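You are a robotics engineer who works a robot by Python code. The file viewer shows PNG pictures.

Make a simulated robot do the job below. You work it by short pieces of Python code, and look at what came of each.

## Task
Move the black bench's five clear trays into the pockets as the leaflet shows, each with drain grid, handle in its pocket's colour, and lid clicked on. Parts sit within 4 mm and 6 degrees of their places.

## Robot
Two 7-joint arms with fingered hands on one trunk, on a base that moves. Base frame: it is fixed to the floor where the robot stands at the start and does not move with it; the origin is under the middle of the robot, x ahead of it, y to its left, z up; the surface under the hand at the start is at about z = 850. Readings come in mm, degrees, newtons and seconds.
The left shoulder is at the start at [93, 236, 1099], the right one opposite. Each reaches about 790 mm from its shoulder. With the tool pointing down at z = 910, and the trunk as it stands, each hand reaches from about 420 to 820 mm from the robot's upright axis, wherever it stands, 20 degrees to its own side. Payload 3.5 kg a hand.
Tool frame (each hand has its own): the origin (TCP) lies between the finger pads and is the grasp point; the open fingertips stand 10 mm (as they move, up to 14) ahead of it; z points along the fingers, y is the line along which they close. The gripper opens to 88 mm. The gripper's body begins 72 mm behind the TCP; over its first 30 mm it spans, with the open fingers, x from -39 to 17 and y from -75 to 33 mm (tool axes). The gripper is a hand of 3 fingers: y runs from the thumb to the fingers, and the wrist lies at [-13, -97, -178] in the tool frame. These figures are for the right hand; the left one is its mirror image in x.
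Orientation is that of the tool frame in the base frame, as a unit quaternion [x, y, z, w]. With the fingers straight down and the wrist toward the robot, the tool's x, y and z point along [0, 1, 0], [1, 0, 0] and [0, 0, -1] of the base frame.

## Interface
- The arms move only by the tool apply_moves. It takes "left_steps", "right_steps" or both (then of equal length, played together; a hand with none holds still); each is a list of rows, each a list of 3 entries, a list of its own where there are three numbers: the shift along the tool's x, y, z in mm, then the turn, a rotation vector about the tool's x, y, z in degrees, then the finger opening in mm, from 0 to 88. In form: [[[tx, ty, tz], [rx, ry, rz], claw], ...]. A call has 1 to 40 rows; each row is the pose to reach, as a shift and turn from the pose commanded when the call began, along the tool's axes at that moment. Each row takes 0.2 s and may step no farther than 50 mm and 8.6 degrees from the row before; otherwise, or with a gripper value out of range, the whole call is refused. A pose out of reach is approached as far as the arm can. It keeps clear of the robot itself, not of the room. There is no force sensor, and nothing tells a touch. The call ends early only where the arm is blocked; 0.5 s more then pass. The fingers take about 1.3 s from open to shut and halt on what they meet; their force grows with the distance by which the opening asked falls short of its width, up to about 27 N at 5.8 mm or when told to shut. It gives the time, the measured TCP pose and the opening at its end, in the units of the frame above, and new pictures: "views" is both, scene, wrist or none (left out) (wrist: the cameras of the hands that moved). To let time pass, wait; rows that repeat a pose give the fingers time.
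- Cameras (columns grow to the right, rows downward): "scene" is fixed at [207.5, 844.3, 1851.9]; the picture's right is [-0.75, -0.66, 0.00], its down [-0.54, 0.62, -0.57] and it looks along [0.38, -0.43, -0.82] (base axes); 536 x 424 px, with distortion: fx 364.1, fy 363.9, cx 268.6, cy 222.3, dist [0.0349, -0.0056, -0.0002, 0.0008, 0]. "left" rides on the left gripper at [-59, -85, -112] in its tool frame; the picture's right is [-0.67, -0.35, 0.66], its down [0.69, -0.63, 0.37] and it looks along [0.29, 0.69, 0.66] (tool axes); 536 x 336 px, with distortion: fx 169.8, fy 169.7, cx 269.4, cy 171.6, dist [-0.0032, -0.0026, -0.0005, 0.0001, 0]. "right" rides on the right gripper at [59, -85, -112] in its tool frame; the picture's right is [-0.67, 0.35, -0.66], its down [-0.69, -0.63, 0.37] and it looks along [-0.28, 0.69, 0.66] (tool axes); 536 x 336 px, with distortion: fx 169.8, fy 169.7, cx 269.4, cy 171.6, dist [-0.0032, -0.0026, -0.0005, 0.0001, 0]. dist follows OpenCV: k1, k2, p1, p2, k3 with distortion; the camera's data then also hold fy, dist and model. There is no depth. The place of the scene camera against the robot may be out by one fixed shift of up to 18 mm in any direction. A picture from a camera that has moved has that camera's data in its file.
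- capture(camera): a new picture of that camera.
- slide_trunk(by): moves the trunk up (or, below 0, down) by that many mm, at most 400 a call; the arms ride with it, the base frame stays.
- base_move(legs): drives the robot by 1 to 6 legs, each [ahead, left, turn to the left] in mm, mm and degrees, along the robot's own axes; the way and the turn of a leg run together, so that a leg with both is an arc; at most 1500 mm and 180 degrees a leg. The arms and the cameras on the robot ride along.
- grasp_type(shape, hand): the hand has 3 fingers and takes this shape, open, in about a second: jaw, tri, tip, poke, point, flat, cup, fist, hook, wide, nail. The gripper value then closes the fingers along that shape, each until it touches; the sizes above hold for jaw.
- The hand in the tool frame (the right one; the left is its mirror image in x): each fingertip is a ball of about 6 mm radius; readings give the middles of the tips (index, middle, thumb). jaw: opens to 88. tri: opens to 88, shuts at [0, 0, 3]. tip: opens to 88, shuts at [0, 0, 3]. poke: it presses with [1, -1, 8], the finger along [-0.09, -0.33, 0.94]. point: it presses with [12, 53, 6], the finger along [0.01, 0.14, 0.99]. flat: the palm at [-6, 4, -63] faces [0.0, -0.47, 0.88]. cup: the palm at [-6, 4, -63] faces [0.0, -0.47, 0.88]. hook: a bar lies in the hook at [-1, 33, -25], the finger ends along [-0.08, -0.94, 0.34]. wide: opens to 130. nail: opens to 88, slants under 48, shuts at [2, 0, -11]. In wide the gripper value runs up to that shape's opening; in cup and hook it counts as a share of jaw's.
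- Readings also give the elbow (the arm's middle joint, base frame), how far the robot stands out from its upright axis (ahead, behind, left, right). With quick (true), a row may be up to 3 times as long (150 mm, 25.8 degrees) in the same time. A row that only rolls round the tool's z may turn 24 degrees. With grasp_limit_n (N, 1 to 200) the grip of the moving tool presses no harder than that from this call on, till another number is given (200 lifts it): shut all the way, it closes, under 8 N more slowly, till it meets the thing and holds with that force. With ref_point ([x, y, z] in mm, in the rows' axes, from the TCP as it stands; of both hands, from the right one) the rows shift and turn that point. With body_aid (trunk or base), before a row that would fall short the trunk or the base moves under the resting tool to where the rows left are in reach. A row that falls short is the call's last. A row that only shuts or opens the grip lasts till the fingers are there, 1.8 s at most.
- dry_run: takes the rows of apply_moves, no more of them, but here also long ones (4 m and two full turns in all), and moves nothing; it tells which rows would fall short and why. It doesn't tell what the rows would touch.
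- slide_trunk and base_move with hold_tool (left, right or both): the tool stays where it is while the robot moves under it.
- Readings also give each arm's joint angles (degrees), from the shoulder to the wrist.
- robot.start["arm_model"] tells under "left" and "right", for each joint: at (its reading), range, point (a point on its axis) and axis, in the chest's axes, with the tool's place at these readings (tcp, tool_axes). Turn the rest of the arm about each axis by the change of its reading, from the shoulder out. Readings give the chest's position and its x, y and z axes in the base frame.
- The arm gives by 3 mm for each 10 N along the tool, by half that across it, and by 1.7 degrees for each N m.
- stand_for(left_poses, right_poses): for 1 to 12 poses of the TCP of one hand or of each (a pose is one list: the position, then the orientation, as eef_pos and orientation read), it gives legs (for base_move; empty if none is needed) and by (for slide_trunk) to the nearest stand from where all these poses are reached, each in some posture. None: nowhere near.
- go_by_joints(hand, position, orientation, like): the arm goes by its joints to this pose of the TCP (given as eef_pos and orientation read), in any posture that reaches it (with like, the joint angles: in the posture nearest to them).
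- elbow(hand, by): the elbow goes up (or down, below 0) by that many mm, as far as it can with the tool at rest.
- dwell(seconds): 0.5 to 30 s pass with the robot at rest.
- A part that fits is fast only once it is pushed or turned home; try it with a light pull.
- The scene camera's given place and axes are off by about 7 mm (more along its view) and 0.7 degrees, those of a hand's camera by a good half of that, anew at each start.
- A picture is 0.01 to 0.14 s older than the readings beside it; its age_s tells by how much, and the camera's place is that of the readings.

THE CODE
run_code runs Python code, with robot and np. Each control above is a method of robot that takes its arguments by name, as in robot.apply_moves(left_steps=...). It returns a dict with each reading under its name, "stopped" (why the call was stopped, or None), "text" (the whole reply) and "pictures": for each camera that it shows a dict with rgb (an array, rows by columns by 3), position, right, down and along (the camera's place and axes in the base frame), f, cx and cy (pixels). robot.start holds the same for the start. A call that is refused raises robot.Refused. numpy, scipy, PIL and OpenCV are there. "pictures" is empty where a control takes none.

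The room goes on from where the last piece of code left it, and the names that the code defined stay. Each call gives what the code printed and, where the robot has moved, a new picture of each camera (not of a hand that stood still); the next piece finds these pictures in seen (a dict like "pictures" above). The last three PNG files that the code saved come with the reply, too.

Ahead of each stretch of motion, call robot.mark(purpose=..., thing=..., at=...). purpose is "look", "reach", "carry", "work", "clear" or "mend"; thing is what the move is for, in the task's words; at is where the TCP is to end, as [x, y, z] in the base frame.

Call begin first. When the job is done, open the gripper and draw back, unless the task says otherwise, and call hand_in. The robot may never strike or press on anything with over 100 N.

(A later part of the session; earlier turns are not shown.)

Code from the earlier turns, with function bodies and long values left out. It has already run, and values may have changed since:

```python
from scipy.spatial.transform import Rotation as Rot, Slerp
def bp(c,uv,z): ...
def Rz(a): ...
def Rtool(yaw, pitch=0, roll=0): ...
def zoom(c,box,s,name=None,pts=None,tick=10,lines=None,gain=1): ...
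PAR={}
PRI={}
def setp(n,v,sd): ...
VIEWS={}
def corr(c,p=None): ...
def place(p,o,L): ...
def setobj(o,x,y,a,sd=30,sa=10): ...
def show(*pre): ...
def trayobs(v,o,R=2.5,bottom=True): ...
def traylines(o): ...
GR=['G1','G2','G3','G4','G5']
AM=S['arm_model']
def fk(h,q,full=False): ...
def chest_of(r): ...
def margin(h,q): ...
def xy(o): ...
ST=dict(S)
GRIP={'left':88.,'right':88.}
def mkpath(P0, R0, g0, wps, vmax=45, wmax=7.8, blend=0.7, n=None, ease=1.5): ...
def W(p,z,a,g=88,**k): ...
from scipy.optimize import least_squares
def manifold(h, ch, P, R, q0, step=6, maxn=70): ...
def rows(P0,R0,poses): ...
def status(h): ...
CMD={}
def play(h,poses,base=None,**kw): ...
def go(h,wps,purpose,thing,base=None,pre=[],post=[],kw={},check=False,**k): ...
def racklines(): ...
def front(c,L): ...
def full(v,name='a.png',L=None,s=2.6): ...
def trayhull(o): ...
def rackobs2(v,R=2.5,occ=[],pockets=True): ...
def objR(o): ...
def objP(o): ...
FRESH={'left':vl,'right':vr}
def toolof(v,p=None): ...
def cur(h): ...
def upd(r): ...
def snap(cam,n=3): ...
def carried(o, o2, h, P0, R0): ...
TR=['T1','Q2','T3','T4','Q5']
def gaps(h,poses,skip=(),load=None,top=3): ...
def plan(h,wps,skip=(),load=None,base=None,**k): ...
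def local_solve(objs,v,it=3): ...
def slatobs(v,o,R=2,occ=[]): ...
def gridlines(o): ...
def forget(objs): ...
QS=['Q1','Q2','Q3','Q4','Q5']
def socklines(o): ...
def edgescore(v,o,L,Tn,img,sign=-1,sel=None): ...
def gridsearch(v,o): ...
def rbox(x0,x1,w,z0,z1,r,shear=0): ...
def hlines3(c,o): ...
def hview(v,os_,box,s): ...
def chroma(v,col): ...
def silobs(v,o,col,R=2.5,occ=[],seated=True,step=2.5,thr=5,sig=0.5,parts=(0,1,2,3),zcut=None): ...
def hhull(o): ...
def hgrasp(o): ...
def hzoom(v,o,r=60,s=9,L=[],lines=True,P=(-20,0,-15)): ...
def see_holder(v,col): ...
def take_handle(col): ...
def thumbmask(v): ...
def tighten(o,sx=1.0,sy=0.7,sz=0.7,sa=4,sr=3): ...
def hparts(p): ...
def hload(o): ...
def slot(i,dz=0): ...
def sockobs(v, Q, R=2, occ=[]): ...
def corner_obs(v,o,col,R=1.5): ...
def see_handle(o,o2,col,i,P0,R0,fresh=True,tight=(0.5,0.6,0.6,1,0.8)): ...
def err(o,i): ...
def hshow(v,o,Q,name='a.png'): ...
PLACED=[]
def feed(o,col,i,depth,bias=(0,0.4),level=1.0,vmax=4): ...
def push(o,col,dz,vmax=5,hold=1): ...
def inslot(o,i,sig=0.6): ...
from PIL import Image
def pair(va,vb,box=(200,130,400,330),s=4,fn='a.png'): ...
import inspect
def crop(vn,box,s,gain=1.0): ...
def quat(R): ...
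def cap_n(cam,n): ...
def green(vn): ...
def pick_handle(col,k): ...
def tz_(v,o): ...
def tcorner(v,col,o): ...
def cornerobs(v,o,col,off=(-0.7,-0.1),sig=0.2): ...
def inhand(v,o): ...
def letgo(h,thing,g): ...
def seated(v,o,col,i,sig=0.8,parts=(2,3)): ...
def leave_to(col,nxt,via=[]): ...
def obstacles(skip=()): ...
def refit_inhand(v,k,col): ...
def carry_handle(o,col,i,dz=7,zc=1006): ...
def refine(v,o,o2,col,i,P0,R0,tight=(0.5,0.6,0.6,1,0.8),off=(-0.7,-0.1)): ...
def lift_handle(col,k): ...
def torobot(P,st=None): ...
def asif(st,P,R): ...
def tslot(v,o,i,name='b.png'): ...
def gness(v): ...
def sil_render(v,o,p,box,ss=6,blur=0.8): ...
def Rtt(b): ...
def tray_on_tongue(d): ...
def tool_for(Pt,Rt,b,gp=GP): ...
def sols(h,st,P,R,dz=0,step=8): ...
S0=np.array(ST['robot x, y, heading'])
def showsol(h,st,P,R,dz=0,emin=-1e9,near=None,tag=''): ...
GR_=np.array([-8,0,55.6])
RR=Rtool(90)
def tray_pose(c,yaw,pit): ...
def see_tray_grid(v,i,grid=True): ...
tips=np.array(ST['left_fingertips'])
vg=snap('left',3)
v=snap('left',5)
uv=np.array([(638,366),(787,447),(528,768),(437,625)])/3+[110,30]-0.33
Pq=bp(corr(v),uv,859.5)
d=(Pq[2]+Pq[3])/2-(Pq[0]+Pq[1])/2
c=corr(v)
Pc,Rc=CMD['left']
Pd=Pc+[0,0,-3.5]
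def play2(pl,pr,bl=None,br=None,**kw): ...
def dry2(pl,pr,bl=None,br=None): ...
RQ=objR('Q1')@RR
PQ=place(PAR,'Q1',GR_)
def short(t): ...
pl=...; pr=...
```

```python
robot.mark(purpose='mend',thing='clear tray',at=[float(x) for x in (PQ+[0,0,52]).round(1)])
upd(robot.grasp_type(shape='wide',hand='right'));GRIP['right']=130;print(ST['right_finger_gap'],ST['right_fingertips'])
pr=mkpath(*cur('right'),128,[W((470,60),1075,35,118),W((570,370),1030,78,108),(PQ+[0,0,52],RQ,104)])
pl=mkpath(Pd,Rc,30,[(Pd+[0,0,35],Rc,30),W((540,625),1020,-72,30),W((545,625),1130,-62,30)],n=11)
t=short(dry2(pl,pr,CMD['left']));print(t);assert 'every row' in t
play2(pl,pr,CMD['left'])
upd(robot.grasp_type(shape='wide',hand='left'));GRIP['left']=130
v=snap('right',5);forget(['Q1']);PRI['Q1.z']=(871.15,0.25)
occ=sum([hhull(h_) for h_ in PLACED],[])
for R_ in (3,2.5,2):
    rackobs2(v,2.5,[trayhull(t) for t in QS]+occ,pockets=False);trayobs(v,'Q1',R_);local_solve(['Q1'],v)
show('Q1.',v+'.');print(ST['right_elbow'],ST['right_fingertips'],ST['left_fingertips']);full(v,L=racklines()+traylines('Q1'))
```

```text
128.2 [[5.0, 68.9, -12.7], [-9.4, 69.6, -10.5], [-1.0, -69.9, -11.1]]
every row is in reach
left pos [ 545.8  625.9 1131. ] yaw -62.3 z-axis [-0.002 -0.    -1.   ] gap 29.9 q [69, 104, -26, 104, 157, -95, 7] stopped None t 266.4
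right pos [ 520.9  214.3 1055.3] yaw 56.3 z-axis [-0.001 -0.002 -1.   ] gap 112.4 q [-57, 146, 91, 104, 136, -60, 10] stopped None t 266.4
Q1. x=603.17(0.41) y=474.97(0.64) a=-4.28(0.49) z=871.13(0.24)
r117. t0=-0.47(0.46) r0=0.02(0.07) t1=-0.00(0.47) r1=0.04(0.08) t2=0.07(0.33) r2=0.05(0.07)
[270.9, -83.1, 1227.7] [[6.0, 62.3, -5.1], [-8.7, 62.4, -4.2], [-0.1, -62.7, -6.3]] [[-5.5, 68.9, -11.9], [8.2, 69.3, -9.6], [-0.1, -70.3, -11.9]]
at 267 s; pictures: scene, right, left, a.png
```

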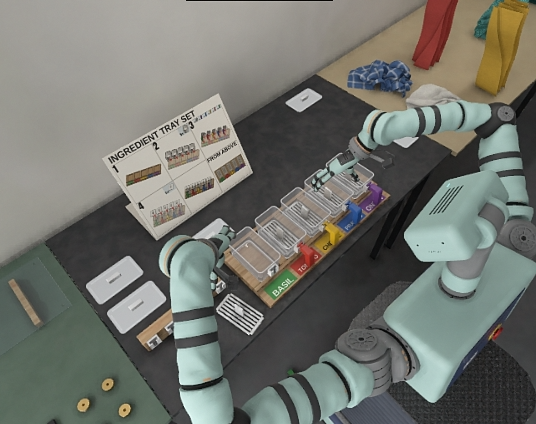

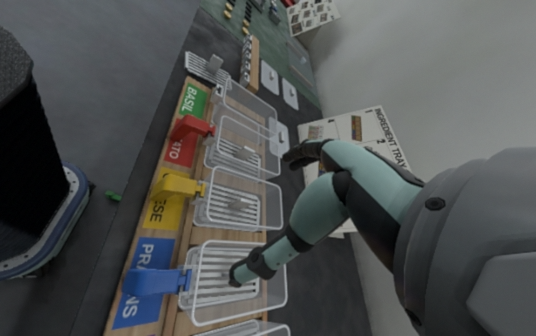

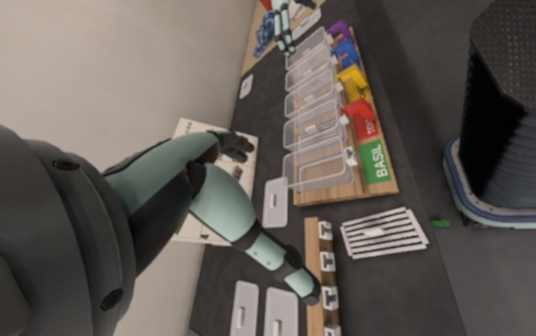

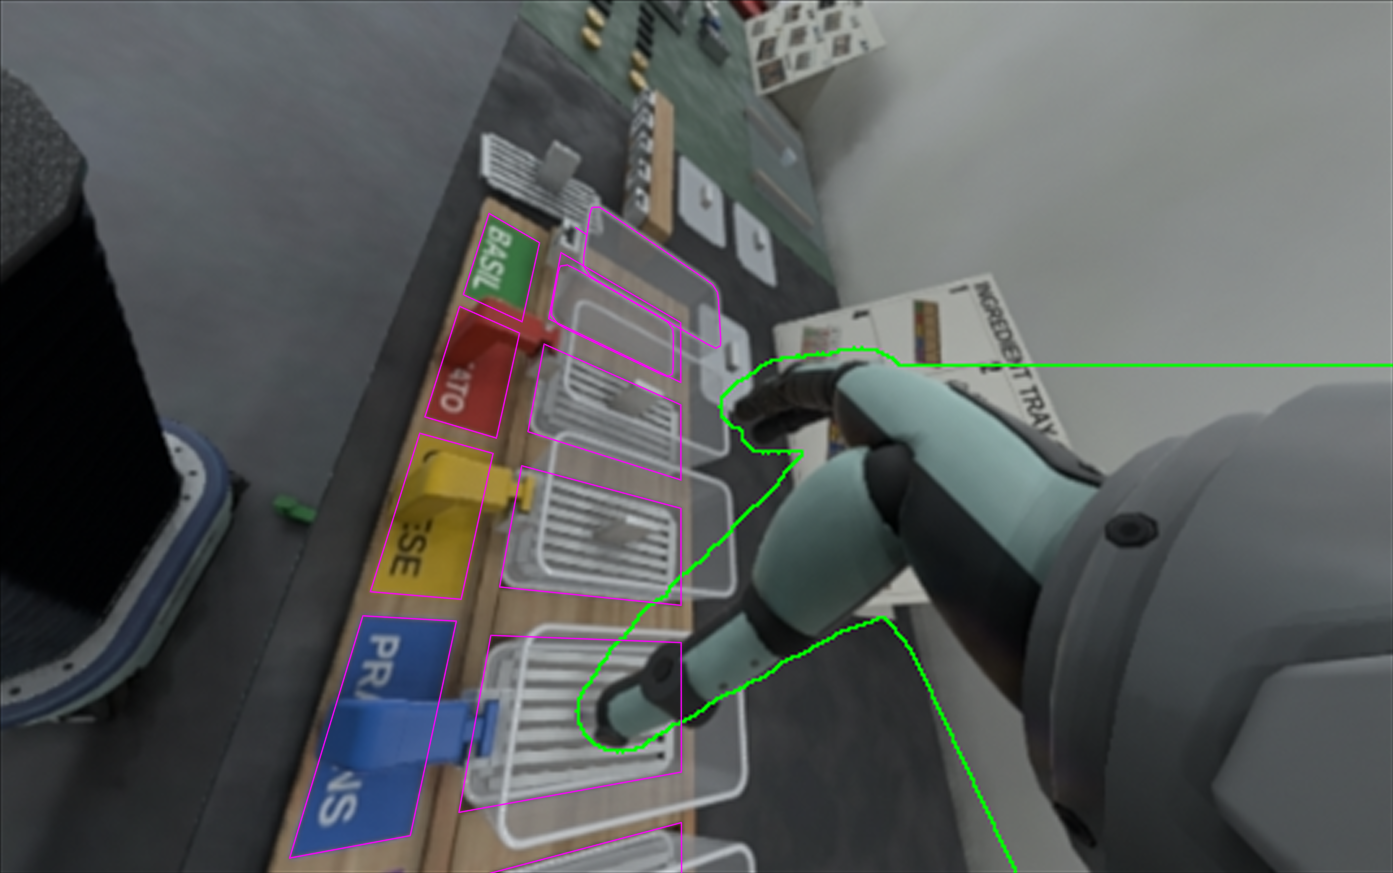

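```python
print({k:ST[k] for k in ST if 'short' in k or 'stop' in k})
RQ=objR('Q1')@RR;PQ=place(PAR,'Q1',GR_)
pr=mkpath(*cur('right'),112,[W((570,370),1030,78,108),(PQ+[0,0,52],RQ,104)])
print(robot.dry_run(right_steps=rows(*cur('right'),[(a,b,80) for a,b,c_ in pr]))['text'])
q0=np.array(ST['right_joint angles']);ch=chest_of(ST);P,R=cur('right')
for q,pts in manifold('right',ch,P,R,q0,step=10,maxn=22): print(q.round().astype(int).tolist(),pts[3].round().astype(int).tolist(),round(margin('right',q)))
print(AM['right']['range'])
```

```text
{'stopped': None, 'cut short': 'leg 1', 'stopped in row 8 (right hand)': 'the arm was blocked; the commanded pose is now the measured one'}
right hand would fall short: row 1, 2, 3, 4, 5, 6, 7, 8 (row 1: joint 2 at its end (1 is at the shoulder); short by 13.0 mm and 2.0 degrees; another posture of the arm reaches the last pose; with body_aid the robot looks for a place from which the rows are in reach)
right fingertips at the last pose, as now bent (base frame): [[596.0, 539.0, 983.0], [610.0, 538.0, 982.0], [592.0, 415.0, 984.0]]
[-4, -159, -4, 106, -93, -70, -79] [225, 205, 1348] -136
[-4, -163, -1, 106, -99, -65, -79] [223, 184, 1356] -140
[-4, -168, 3, 106, -106, -60, -78] [221, 164, 1361] -145
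[-4, -172, 6, 106, -112, -55, -76] [220, 143, 1364] -149
[-5, -176, 10, 106, -119, -51, -73] [221, 123, 1365] -153
[-6, -180, 13, 106, -126, -48, -70] [221, 104, 1365] -157
[-7, 177, 17, 106, -133, -45, -66] [222, 87, 1363] -30
[-8, 173, 20, 105, -141, -43, -61] [224, 70, 1360] -26
[-10, 170, 23, 105, -148, -41, -56] [226, 55, 1356] -23
[-11, 167, 26, 105, -155, -40, -51] [228, 41, 1351] -20
[-13, 165, 30, 105, -162, -39, -46] [230, 27, 1346] -18
[-15, 162, 33, 105, -169, -39, -41] [233, 15, 1340] -15
[-17, 160, 37, 105, -176, -39, -35] [236, 3, 1333] -13
[-20, 158, 41, 105, 178, -40, -30] [239, -9, 1326] -14
[-23, 156, 45, 105, 172, -41, -24] [242, -19, 1318] -9
[-26, 154, 50, 104, 166, -42, -19] [246, -30, 1309] -7
[-30, 152, 55, 104, 160, -44, -14] [250, -39, 1299] -5
[-34, 150, 60, 104, 155, -46, -9] [254, -49, 1289] -3
[-38, 149, 65, 104, 150, -48, -5] [258, -57, 1278] -2
[-43, 148, 71, 104, 146, -51, -1] [262, -64, 1266] -1
[-48, 147, 78, 104, 142, -54, 3] [267, -71, 1254] 0
[-53, 146, 84, 104, 139, -57, 6] [271, -76, 1242] 1
[-58, 146, 91, 104, 136, -60, 9] [276, -81, 1229] 1
[-63, 146, 97, 104, 133, -64, 12] [280, -85, 1216] 1
[-69, 147, 104, 104, 131, -67, 15] [285, -88, 1202] -3
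[-74, 148, 110, 104, 128, -71, 18] [290, -89, 1187] -8
[-79, 149, 117, 104, 126, -75, 20] [295, -90, 1172] -13
[-84, 151, 123, 104, 125, -80, 23] [301, -89, 1156] -18
[-89, 153, 130, 104, 123, -85, 26] [306, -87, 1139] -23
[-93, 156, 136, 105, 122, -90, 28] [312, -83, 1121] -27
[-97, 159, 142, 105, 121, -96, 31] [318, -76, 1103] -31
[-100, 163, 147, 105, 120, -102, 33] [324, -68, 1084] -34
[-103, 167, 152, 105, 120, -108, 36] [330, -57, 1066] -37
[-105, 171, 157, 105, 120, -115, 39] [335, -45, 1049] -39
[-107, 175, 162, 106, 120, -122, 42] [340, -31, 1034] -41
[-109, 179, 166, 106, 121, -129, 46] [344, -15, 1020] -43
[-110, -177, 169, 106, 122, -136, 49] [348, 1, 1008] -154
[-110, -173, 173, 106, 124, -144, 53] [351, 17, 998] -150
[-111, -170, 175, 106, 127, -151, 57] [353, 31, 991] -147
[-111, -167, 177, 106, 131, -158, 62] [355, 43, 986] -144
[-111, -165, 179, 106, 135, -165, 67] [356, 52, 983] -142
[-111, -164, -180, 106, 140, -171, 73] [356, 57, 981] -141
[-111, -163, -179, 106, 146, -178, 79] [356, 60, 980] -140
[-111, -163, -179, 106, 151, 177, 84] [356, 60, 980] -140
[-111, -164, -180, 106, 157, 171, 90] [356, 57, 981] -141
[[-66.0, 170.0], [-23.0, 147.0], [-147.0, 147.0], [2.0, 144.0], [-164.0, 164.0], [-164.0, 164.0], [-172.0, 172.0]]
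at 267 s; pictures: scene
```

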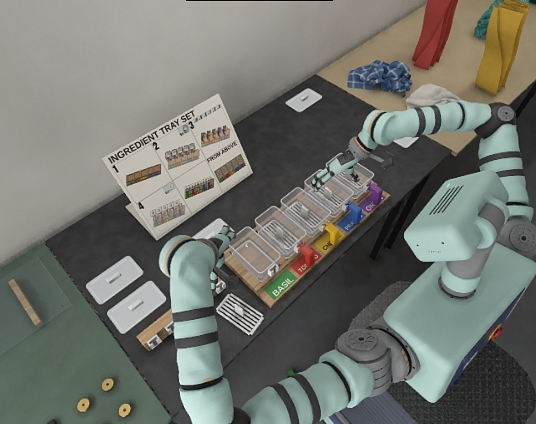

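```python
Pg_=PQ+[-15,-70,125];Rg_=Rtool(80)
q1=showsol('right',S0,Pg_,Rg_,emin=1080,near=np.array([105,15,-65,65,125,-75,-8]))
cp,cr=chest_of(ST)
for t in np.linspace(0,1,9):
    q=q0*(1-t)+q1*t;p,r,pts,_=fk('right',q,True);P=cp+cr@p;R=cr@r
    print(round(t,2),P.round(),'z',R[:,2].round(2),'cam',(P+R@[59,-85,-112]).round(),'wrist',(cp+cr@pts[5]).round(),'elbow',(cp+cr@pts[3]).round())
```

```text
right [ 580.  406. 1052.] m43 [100, 22, -47, 75, 121, -95, 12] elbow [430, 89, 1114] wrist [576, 308, 1229]
0.0 [ 516.  214. 1059.] z [ 0. -0. -1.] cam [ 419.  176. 1170.] wrist [ 472.  126. 1236.] elbow [ 274.  -82. 1231.]
0.12 [ 541.   63. 1132.] z [ 0.17 -0.11 -0.98] cam [ 420.   69. 1225.] wrist [ 442.   13. 1302.] elbow [ 192. -120. 1252.]
0.25 [ 517.  -72. 1172.] z [ 0.27 -0.09 -0.96] cam [ 391.  -39. 1251.] wrist [ 387. -104. 1325.] elbow [ 125. -156. 1219.]
0.38 [ 496. -158. 1147.] z [ 0.32  0.05 -0.95] cam [ 370. -122. 1225.] wrist [ 353. -198. 1285.] elbow [ 101. -181. 1148.]
0.5 [ 520. -164. 1083.] z [ 0.31  0.26 -0.91] cam [ 393. -150. 1167.] wrist [ 378. -237. 1209.] elbow [ 132. -187. 1069.]
0.62 [ 582.  -81. 1031.] z [ 0.21  0.45 -0.87] cam [ 460. -105. 1118.] wrist [ 464. -198. 1146.] elbow [ 211. -164. 1013.]
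0.75 [ 636.   74. 1021.] z [ 0.03  0.5  -0.87] cam [ 529.   13. 1111.] wrist [ 563.  -75. 1137.] elbow [ 311. -106. 1004.]
0.88 [ 635.  255. 1039.] z [-0.09  0.34 -0.94] cam [ 551.  174. 1137.] wrist [ 613.  109. 1179.] elbow [ 393.  -18. 1043.]
1.0 [ 580.  408. 1049.] z [-0. -0. -1.] cam [ 508.  334. 1161.] wrist [ 576.  310. 1227.] elbow [ 430.   91. 1112.]
at 267 s; pictures: none, as the robot has not moved
```

```python
robot.mark(purpose='mend',thing='clear tray',at=[float(x) for x in Pg_.round(1)])
try:
    r=upd(robot.go_by_joints(hand='right',position=[float(x) for x in Pg_],orientation=quat(Rg_),like=[float(x) for x in q1]));status('right');print(ST['right_elbow'])
except robot.Refused as e: print('refused',e)
```

```text
right pos [ 579.7  407.  1051.3] yaw 80.0 z-axis [-0.006  0.003 -1.   ] gap 112.4 q [100, 24, -48, 76, 122, -94, 13] stopped None t 271.6
[431.4, 85.3, 1116.3]
at 272 s; pictures: scene, right
```

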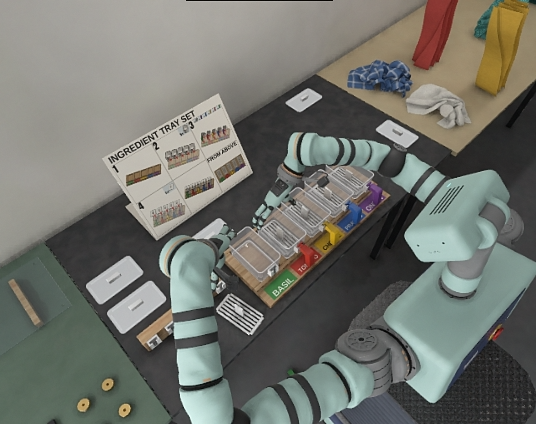

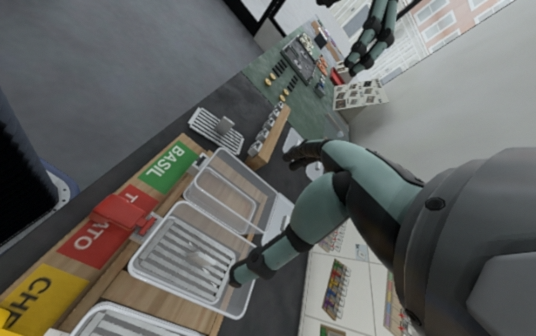

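```python
v=snap('right',5);forget(['Q1']);PRI['Q1.z']=(871.15,0.25)
for R_ in (3,2.5,2):
    rackobs2(v,2.5,[trayhull(t) for t in QS]+occ,pockets=False);trayobs(v,'Q1',R_);local_solve(['Q1'],v)
show('Q1.',v+'.')
RQ=objR('Q1')@RR;PQ=place(PAR,'Q1',GR_)
wps=[(PQ+[0,-4,62],RQ,99),(PQ+[0,0,32],RQ,98)]
GRIP['right']=112;ps=plan('right',wps,vmax=30)
go('right',wps,'mend','clear tray',vmax=30,check=True)
v=snap('right',5)
for R_ in (2.5,2):
    rackobs2(v,2.5,[trayhull(t) for t in QS]+occ,pockets=False);trayobs(v,'Q1',R_);local_solve(['Q1'],v)
show('Q1.',v+'.');P,R=cur('right');print(((P+np.array(ST['right_fingertips'])@R.T-objP('Q1'))@objR('Q1')).round(1),ST['right_elbow']);full(v,L=traylines('Q1')+traylines('Q2')[1:2])
```

```text
Q1. x=602.62(0.30) y=474.64(0.35) a=-4.38(0.27) z=871.16(0.24)
r118. t0=0.13(0.48) r0=-0.11(0.08) t1=-0.21(0.47) r1=-0.02(0.08) t2=0.55(0.34) r2=0.05(0.09)
6 rows every row is in reach [('Q2', (np.float64(12.7), 5, 8)), ('Q1', (np.float64(12.9), 5, 0)), ('F2f', (np.float64(51.4), 5, 8))]
right pos [596.  476.1 958.5] yaw 85.4 z-axis [ 0.008 -0.006 -1.   ] gap 91.8 q [96, 8, -50, 61, 111, -87, -2] stopped None t 273.4
Q1. x=602.57(0.14) y=474.62(0.17) a=-4.45(0.13) z=871.22(0.20)
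r119. t0=-0.43(0.35) r0=-0.07(0.09) t1=0.75(0.31) r1=-0.06(0.08) t2=0.17(0.25) r2=-0.05(0.07)
[[-12.4  48.6  87.1]
 [  1.8  51.3  87.3]
 [ -8.  -47.   87.2]] [425.2, 155.5, 1068.2]
at 274 s; pictures: scene, right, a.png
```

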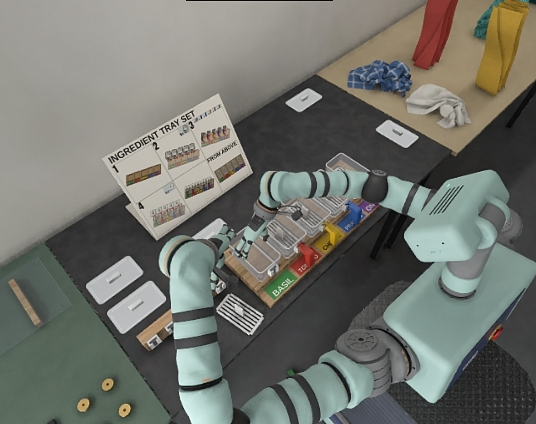

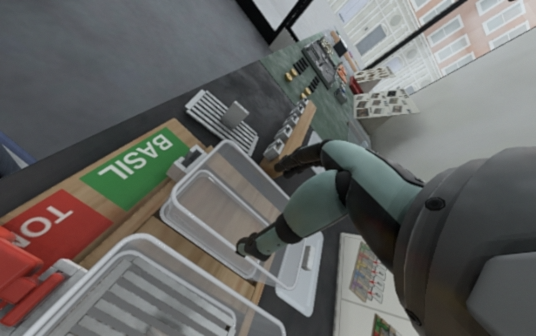

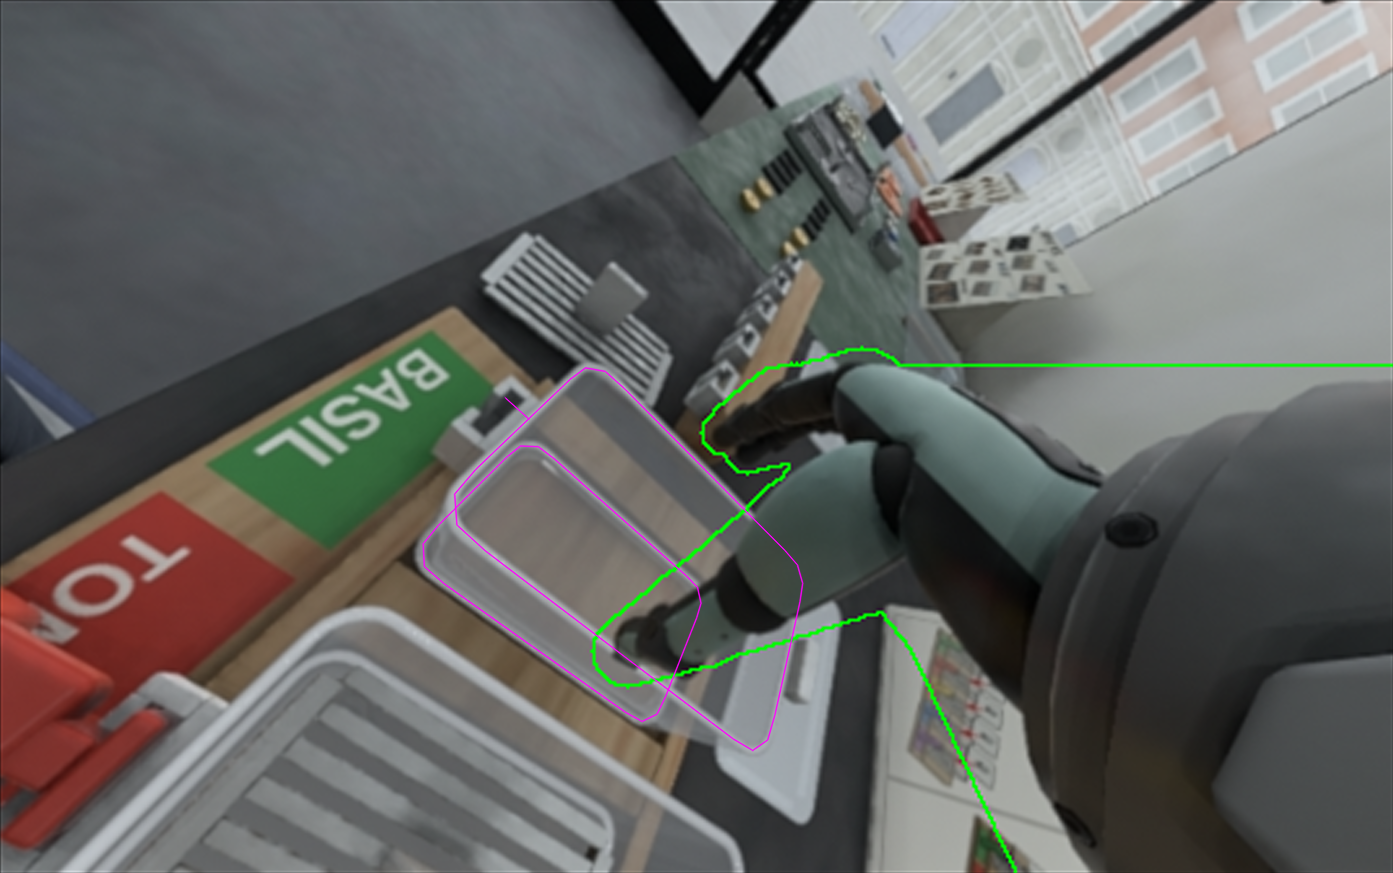

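```python
print(ST['right_fingertips'],ST['right_finger_gap'],cur('right')[0],CMD['right'][0])
RQ=objR('Q1')@RR;PQ=place(PAR,'Q1',GR_)
go('right',[(PQ+[0,-0.5,27],RQ,104)],'mend','clear tray',vmax=4,ease=1,post=[(PQ+[0,-0.5,27],RQ,104)])
v=snap('right',5)
rackobs2(v,2.5,[trayhull(t) for t in QS]+occ,pockets=False);trayobs(v,'Q1',2);local_solve(['Q1'],v)
P,R=cur('right');print(ST['right_fingertips'],((P+np.array(ST['right_fingertips'])@R.T-objP('Q1'))@objR('Q1')).round(1))
c=corr(v);L=hlines3(c,'J2')+socklines('Q2')
Image.fromarray(np.hstack([zoom(c,(0,220,100,336),7,lines=L,tick=0,gain=1.5),zoom(c,(0,220,100,336),7,lines=None,tick=0,gain=1.5)])).save('a.png')
```

```text
[[5.3, 48.5, 0.7], [-8.9, 51.3, 0.6], [0.6, -47.0, 0.7]] 91.8 [595.31169476 475.23032356 959.06389146] [594.64689517 475.24944851 958.76021666]
right pos [595.5 475.7 954.2] yaw 85.9 z-axis [-0.002  0.002 -1.   ] gap 103.7 q [95, 8, -50, 61, 111, -86, -3] stopped None t 274.7
[[5.0, 57.6, -3.3], [-8.8, 58.4, -0.4], [0.0, -57.9, -3.2]] [[-13.3  57.5  86. ]
 [  0.5  58.4  83.1]
 [ -7.7 -58.   85.5]]
at 275 s; pictures: scene, right, a.png
```

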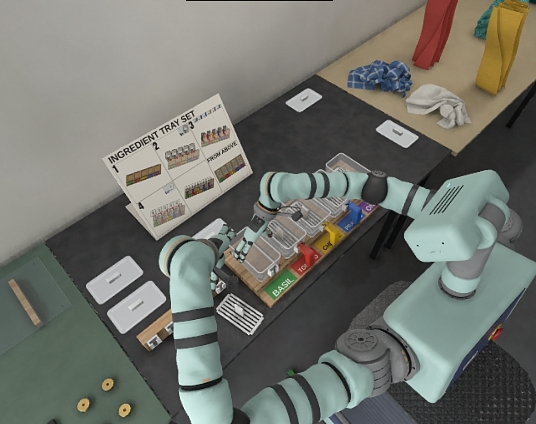

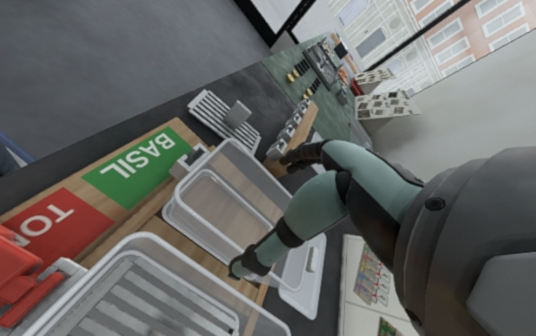

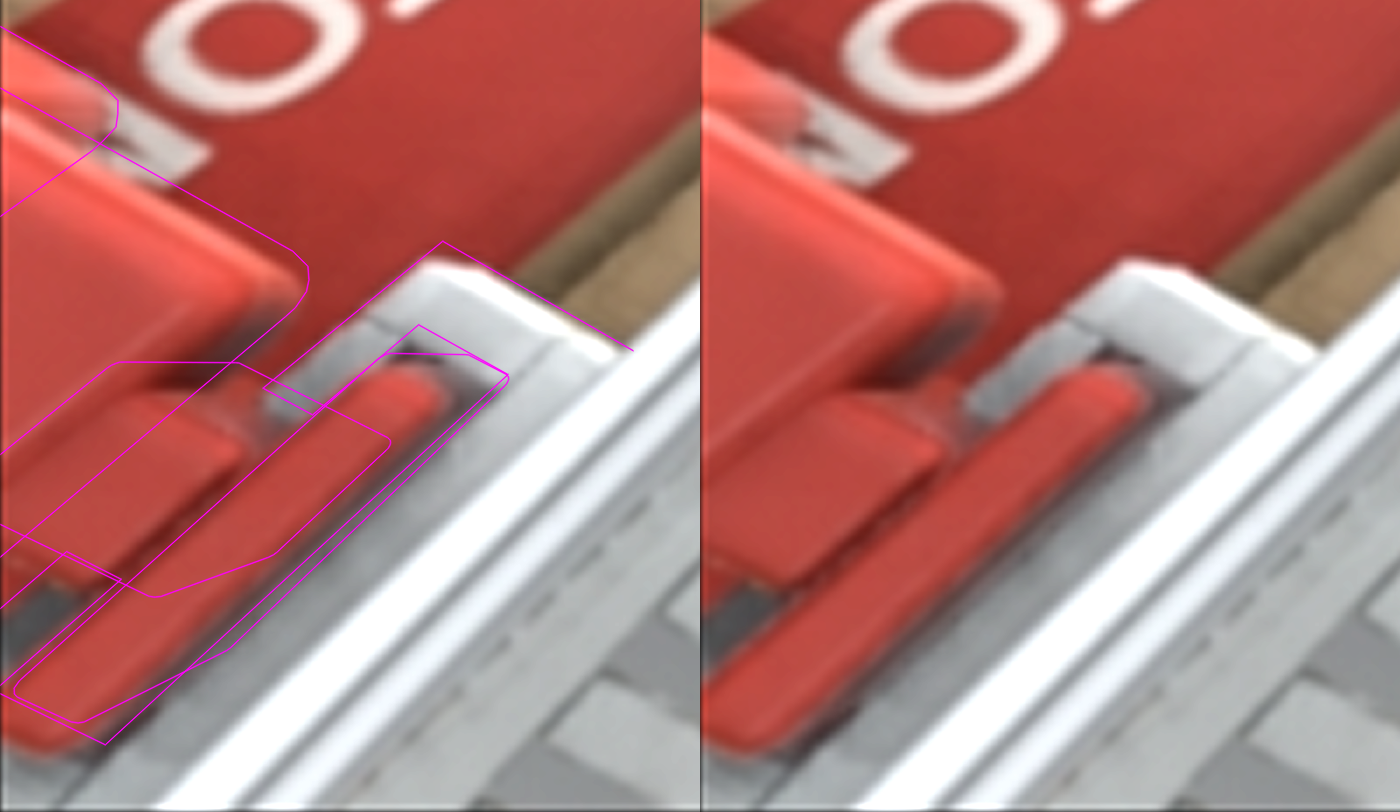

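```python
RQ=objR('Q1')@RR;PQ=place(PAR,'Q1',GR_+[0,1.5,0])
go('right',[(PQ+[0,0.5,18],RQ,104),(PQ,RQ,104)],'mend','clear tray',post=[(PQ,RQ,60)],kw=dict(grasp_limit_n=20),vmax=14,ease=1)
tips=np.array(ST['right_fingertips']);print(tips.tolist());assert 88<tips[0,1]-tips[2,1]<107
vg=snap('right',4)
go('right',[(PQ+[0,0,30],RQ,60)],'mend','clear tray',base=CMD['right'],vmax=12,ease=1.5)
v=snap('right',5);carried('Q1','m1','right',*toolof(vg))
TR.remove('Q1');QS.remove('Q1')
for R_ in (4,3,2):
    rackobs2(v,2.5,[trayhull(t) for t in QS+['m1']]+occ,pockets=False);trayobs(v,'m1',R_);local_solve(['m1'],v)
show('m1.',v+'.');full(v,L=traylines('m1'));print(ST['right_fingertips'],ST['right_elbow'])
```

```text
right pos [594.6 477.  927.4] yaw 85.5 z-axis [-0.    -0.002 -1.   ] gap 86.4 q [93, 7, -51, 61, 109, -84, -4] stopped None t 276.6
[[5.3, 53.0, 1.1], [-8.7, 45.0, 2.8], [-0.4, -56.3, -0.7]]
Traceback (most recent call last):
  File "code148", line 3, in <module>
    tips=np.array(ST['right_fingertips']);print(tips.tolist());assert 88<tips[0,1]-tips[2,1]<107
                                                                      ^^^^^^^^^^^^^^^^^^^^^^^^^^
AssertionError
at 277 s; pictures: scene, right
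```

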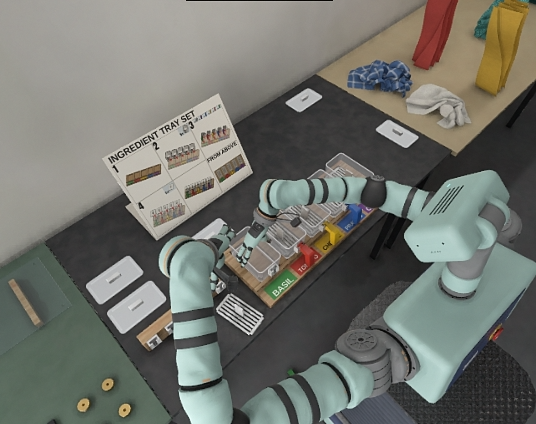

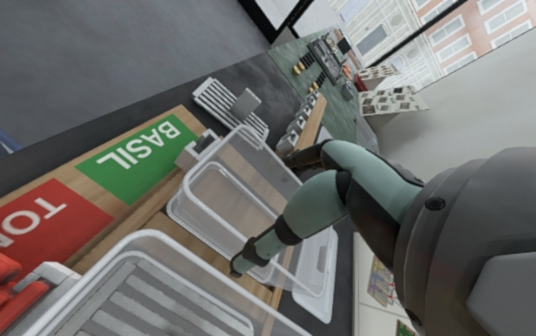

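```python
vg=snap('right',4);vl=snap('left',4)
a=crop(vl,(260,90,400,210),6,1.4);b=crop(vg,(180,110,360,290),4,1.4)
im=Image.new('RGB',(1560,720));im.paste(a,(0,0));im.paste(b,(840,0));im.save('a.png')
print([(k,VIEWS[k]['tips'].tolist()) for k in VIEWS if 'tips' in VIEWS[k] and 85<VIEWS[k]['tips'][0,1]-VIEWS[k]['tips'][2,1]<112])
```

```text
[('r4', [[4.4, 49.1, 1.2], [-8.8, 46.1, 2.4], [-0.5, -49.3, 0.2]]), ('r5', [[4.3, 51.1, 1.2], [-9.4, 47.9, 2.7], [-0.4, -47.8, 0.9]]), ('r6', [[6.6, 51.4, 1.1], [-9.4, 47.9, 2.7], [-0.5, -48.8, 1.9]]), ('l11', [[-4.5, 51.4, 2.6], [10.2, 47.0, 3.5], [0.1, -49.6, 0.8]]), ('l12', [[-4.7, 49.5, 1.7], [9.3, 47.2, 3.6], [1.3, -49.4, 1.3]]), ('l18', [[-4.9, 49.7, 1.1], [9.0, 46.6, 2.7], [0.7, -50.4, 0.9]]), ('l19', [[-4.7, 50.1, 1.8], [8.4, 47.1, 3.7], [1.4, -51.1, 1.1]]), ('l20', [[-4.9, 53.7, 0.0], [8.5, 55.2, 1.0], [0.6, -55.2, -0.4]]), ('r23', [[6.6, 49.7, 1.9], [-9.0, 45.5, 3.9], [-0.5, -51.0, 1.5]]), ('r24', [[5.2, 50.0, 2.1], [-9.0, 45.5, 3.9], [-1.5, -51.3, 1.2]]), ('r26', [[3.9, 48.1, 2.0], [-9.1, 44.1, 3.6], [-0.4, -51.4, 0.3]]), ('r27', [[5.2, 47.9, 2.6], [-8.1, 44.5, 4.2], [-0.9, -53.0, 0.2]]), ('r28', [[4.8, 54.2, 0.2], [-9.1, 54.3, 0.3], [0.6, -54.9, -0.7]]), ('l29', [[-4.9, 53.7, 0.0], [8.5, 55.2, 1.0], [0.6, -55.2, -0.4]]), ('l48', [[-4.9, 53.7, 0.0], [8.5, 55.2, 1.0], [0.6, -55.2, -0.4]]), ('l49', [[-4.9, 53.7, 0.0], [8.5, 55.2, 1.0], [0.6, -55.2, -0.4]]), ('r119', [[5.3, 48.5, 0.7], [-8.9, 51.3, 0.6], [0.6, -47.0, 0.7]]), ('r121', [[5.3, 53.0, 1.1], [-8.7, 45.0, 2.8], [-0.4, -56.3, -0.7]])]
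at 277 s; pictures: a.png
```

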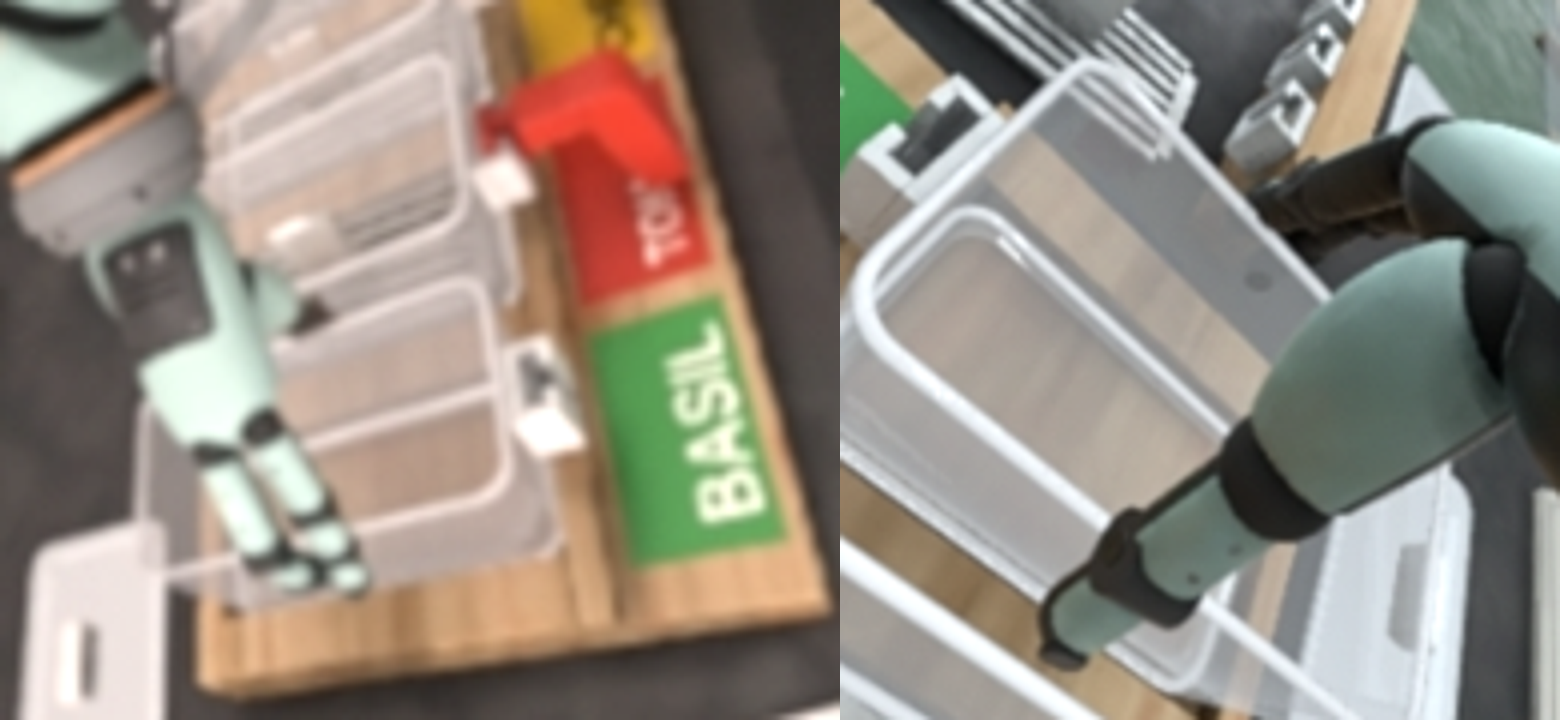

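```python
go('right',[(PQ+[0,0,14],RQ,60)],'mend','clear tray',base=CMD['right'],vmax=4,ease=1)
v=snap('right',5);vl=snap('left',5);carried('Q1','m1','right',*toolof(vg))
TR.remove('Q1');QS.remove('Q1') if 'Q1' in QS else None
print(TR,QS)
for R_ in (6,4,3,2):
    rackobs2(v,2.5,[trayhull(t) for t in QS+['m1']]+occ,pockets=False);trayobs(v,'m1',R_);local_solve(['m1'],v)
show('m1.',v+'.');full(v,L=traylines('m1'));print(ST['right_fingertips'],ST['right_elbow'])
c=corr(vl);zoom(c,(260,90,400,210),6,'b.png',lines=traylines('m1'),tick=0)
```

```text
right pos [594.8 477.8 939.3] yaw 85.5 z-axis [-0.    -0.002 -1.   ] gap 87.1 q [94, 8, -50, 61, 110, -85, -3] stopped None t 278.0
['Q2', 'Q5', 'Q4', 'Q3'] ['Q2', 'Q3', 'Q4', 'Q5']
m1. x=601.76(0.26) y=472.26(0.31) a=-4.50(0.19) z=885.25(0.58) rx=-0.80(0.16) ry=0.18(0.20)
r123. t0=0.14(0.51) r0=-0.02(0.11) t1=0.28(0.41) r1=-0.01(0.12) t2=0.05(0.41) r2=0.02(0.12)
[[5.3, 53.0, 1.1], [-9.1, 44.8, 3.9], [0.0, -55.6, -0.8]] [426.6, 156.6, 1056.9]
at 278 s; pictures: scene, right, a.png, b.png
```

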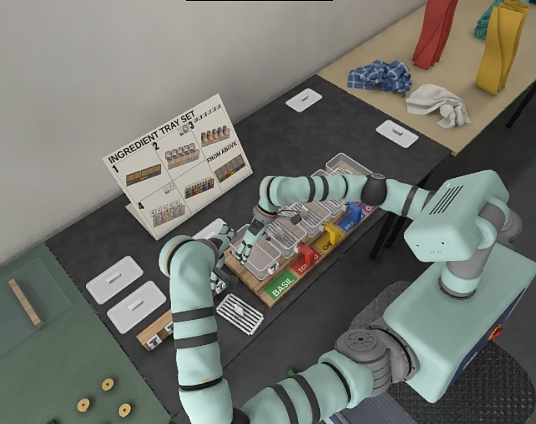

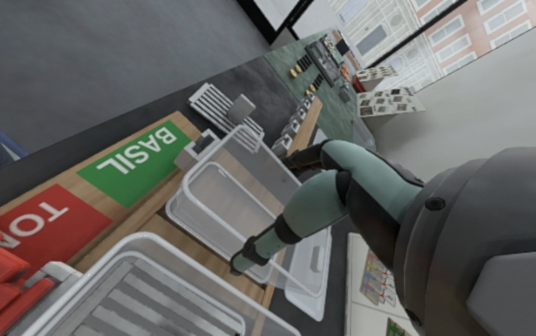

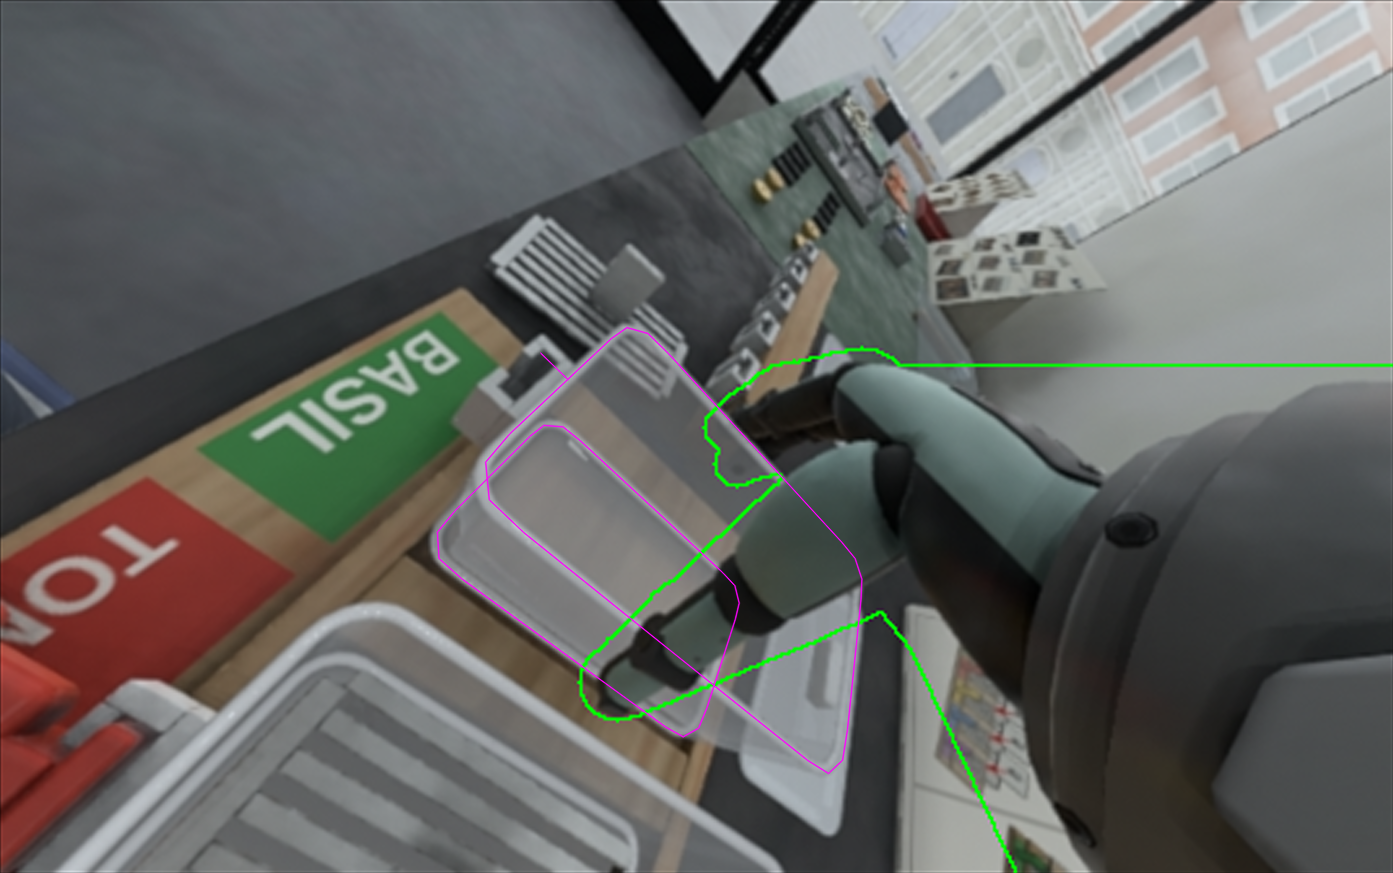

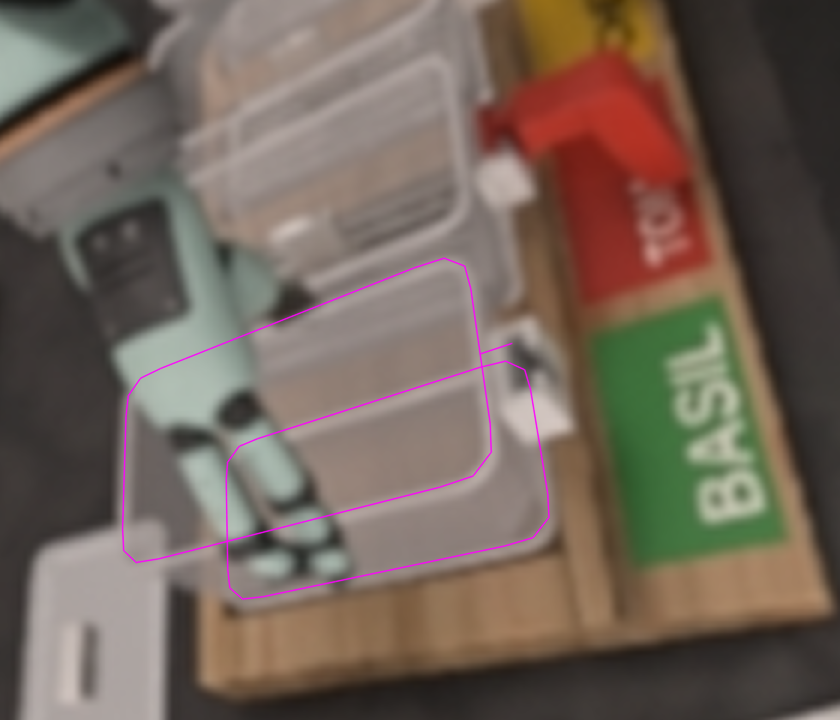

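```python
def rel_of(h,o,v=None):
    P,R=cur(h) if v is None else toolof(v);return R.T@(objP(o)-P),R.T@objR(o)
def tool_at(rel_,Pt,Rt): R=Rt@rel_[1].T;return Pt-R@rel_[0],R
def put(o,P,R,sd=3,sa=2):
    # pose -> parameters (heading from the y axis, so that it also works on end)
    a=np.degrees(np.arctan2(-R[0,1],R[1,1]))
    f=lambda x:Rot.from_matrix((Rz(x[0])@Rot.from_rotvec(np.radians([x[1],x[2],0])).as_matrix()).T@R).as_rotvec()
    M=Rz(-a)@R;x=least_squares(f,[a,0,np.degrees(np.arctan2(M[0,2],M[0,0]))]).x
    setobj(o,P[0],P[1],x[0],sd,sa);setp(o+'.z',P[2],sd);setp(o+'.rx',x[1],sa);setp(o+'.ry',x[2],sa)
def follow(o,h,rel_,sd=3,sa=2): P,R=cur(h);put(o,P+R@rel_[0],R@rel_[1],sd,sa)
relR=rel_of('right','m1');print(relR[0].round(1))
TL=np.array([[x,y,z] for x in (-72,-36,0,36,72) for y in (-42,0,42) for z in (0,69)]+[[-88,y,z] for y in (-15,15) for z in (36,61)],float)
def tload(rel_,extra=None):
    Q=TL if extra is None else np.vstack([TL,extra]);return (84,np.c_[rel_[0]+Q@rel_[1].T,np.full(len(Q),2.)])
HC=(555,430,1085)
Pa,Ra=tool_at(relR,*tray_pose((580,450,1045),8,40));Pb,Rb=tool_at(relR,*tray_pose(HC,20,80))
P0_,R0_=cur('right')
wps=[(P0_+[0,0,40],R0_,60),(Pa,Ra,60)]
ps=plan('right',wps+[(Pb,Rb,60)],load=tload(relR),skip=('rack',),vmax=30,wmax=6);print(gaps('right',ps[3:],(),tload(relR)))
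go('right',wps,'mend','clear tray',vmax=30,wmax=6,ease=2);print(ST['right_elbow'],ST['right_fingertips'])
for q,pts in manifold('right',chest_of(ST),Pb,Rb,ST['right_joint angles'],step=12,maxn=6): print(q.round().astype(int).tolist(),pts[3].round().astype(int).tolist(),round(margin('right',q)))
```

```text
[-7.  -4.3 55. ]
17 rows every row is in reach [('Q2', (np.float64(3.7), 5, 18)), ('F2', (np.float64(29.3), 0, 24)), ('Q2s', (np.float64(31.1), 5, 18))]
[('Q2', (np.float64(3.7), 2, 18)), ('Q2s', (np.float64(31.1), 2, 18)), ('J2', (np.float64(37.4), 2, 18))]
right pos [ 561.9  452.2 1054.2] yaw 98.4 z-axis [ 0.637  0.1   -0.764] gap 87.3 q [94, 22, -48, 102, 86, -81, -2] stopped None t 280.5
[429.6, 79.4, 1077.7] [[4.7, 52.1, 1.0], [-8.8, 45.8, 4.0], [0.0, -55.6, -0.8]]
[104, 46, -78, 126, 21, -42, 18] [398, -11, 1155] 18
[99, 44, -72, 126, 26, -43, 10] [400, -13, 1131] 18
[94, 43, -67, 126, 31, -45, 2] [402, -12, 1106] 18
[89, 40, -62, 126, 36, -47, -5] [402, -9, 1080] 18
[84, 37, -57, 126, 40, -50, -12] [401, -4, 1052] 18
[79, 34, -51, 125, 44, -54, -19] [398, 6, 1023] 19
[75, 29, -46, 125, 48, -58, -26] [394, 19, 993] 19
[70, 24, -41, 125, 51, -63, -32] [386, 36, 964] 19
[66, 19, -37, 125, 53, -68, -38] [377, 58, 937] 19
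[62, 12, -32, 124, 56, -73, -44] [364, 84, 912] 20
[58, 6, -28, 124, 57, -79, -49] [350, 114, 892] 20
[54, -2, -24, 124, 58, -85, -55] [333, 147, 877] 20
[51, -9, -21, 124, 58, -91, -60] [314, 182, 867] 14
at 280 s; pictures: scene, right
```

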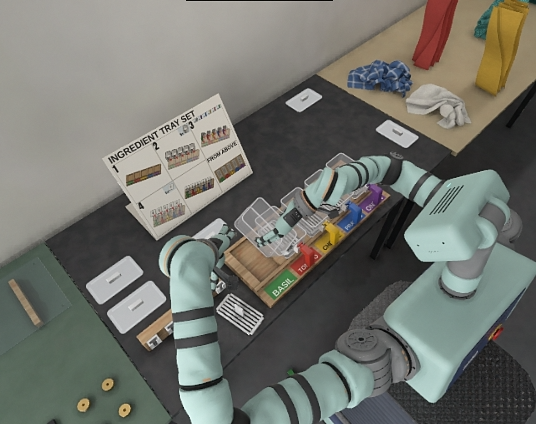

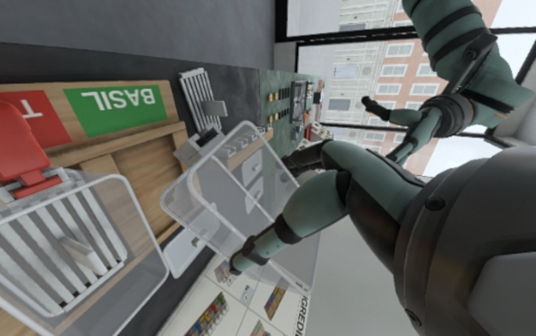

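```python
Pt,Rt=tray_pose(HC,20,80);Ph,Rh=tool_for(Pt,Rt,10);print(Ph.round(1))
pr=mkpath(*CMD['right'],60,[(Pb,Rb,60)],wmax=6,ease=2)
Pl,Rl=cur('left')
pl=mkpath(Pl,Rl,128,[(Pl+[5,-25,60],Rh,122),(Ph+[3,40,62],Rh,112),(Ph+[0,0,52],Rh,106)],n=len(pr)+3,vmax=30)
t=short(dry2(pl,pr,None,CMD['right']));print(t,len(pl),len(pr));assert 'every row' in t
robot.mark(purpose='mend',thing='clear tray',at=[float(x) for x in (Ph+[0,0,52]).round(1)])
play2(pl,pr,None,CMD['right']);print(ST['right_elbow'],ST['left_elbow'],ST['right_fingertips'],ST['left_fingertips'])
vr=snap('right',5);vl=snap('left',5);follow('m2','right',relR)
for R_ in (4,3,2):
    trayobs(vr,'m2',R_);local_solve(['m2'],vr)
show('m2.');full(vr,L=traylines('m2'),name='b.png') if 'name' in inspect.signature(full).parameters else None
c=corr(vl); zoom(c,(150,60,450,336),4,'a.png',lines=traylines('m2')+socklines('m2'),tick=0)
```

```text
[ 557.7  431.  1141.4]
every row is in reach 12 9
left pos [ 558.6  430.3 1192.9] yaw -69.7 z-axis [-0.001  0.004 -1.   ] gap 107.9 q [104, 66, -40, 97, 145, -109, 38] stopped None t 283.3
right pos [ 535.1  426.7 1081.5] yaw 110.4 z-axis [ 0.923  0.343 -0.175] gap 81.5 q [75, 29, -46, 126, 48, -60, -25] stopped None t 283.3
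[395.2, 19.8, 992.3] [438.6, 731.0, 1192.6] [[5.6, 48.6, 1.2], [-9.4, 45.7, 2.5], [-0.1, -52.1, 0.3]] [[-4.5, 54.2, -2.0], [9.5, 59.2, -2.7], [0.6, -53.4, -0.5]]
m2. x=587.04(0.86) y=444.57(0.83) a=21.00(0.37) z=1075.94(0.77) rx=-1.07(0.41) ry=-76.31(0.31)
at 283 s; pictures: scene, right, left, b.png, a.png
```

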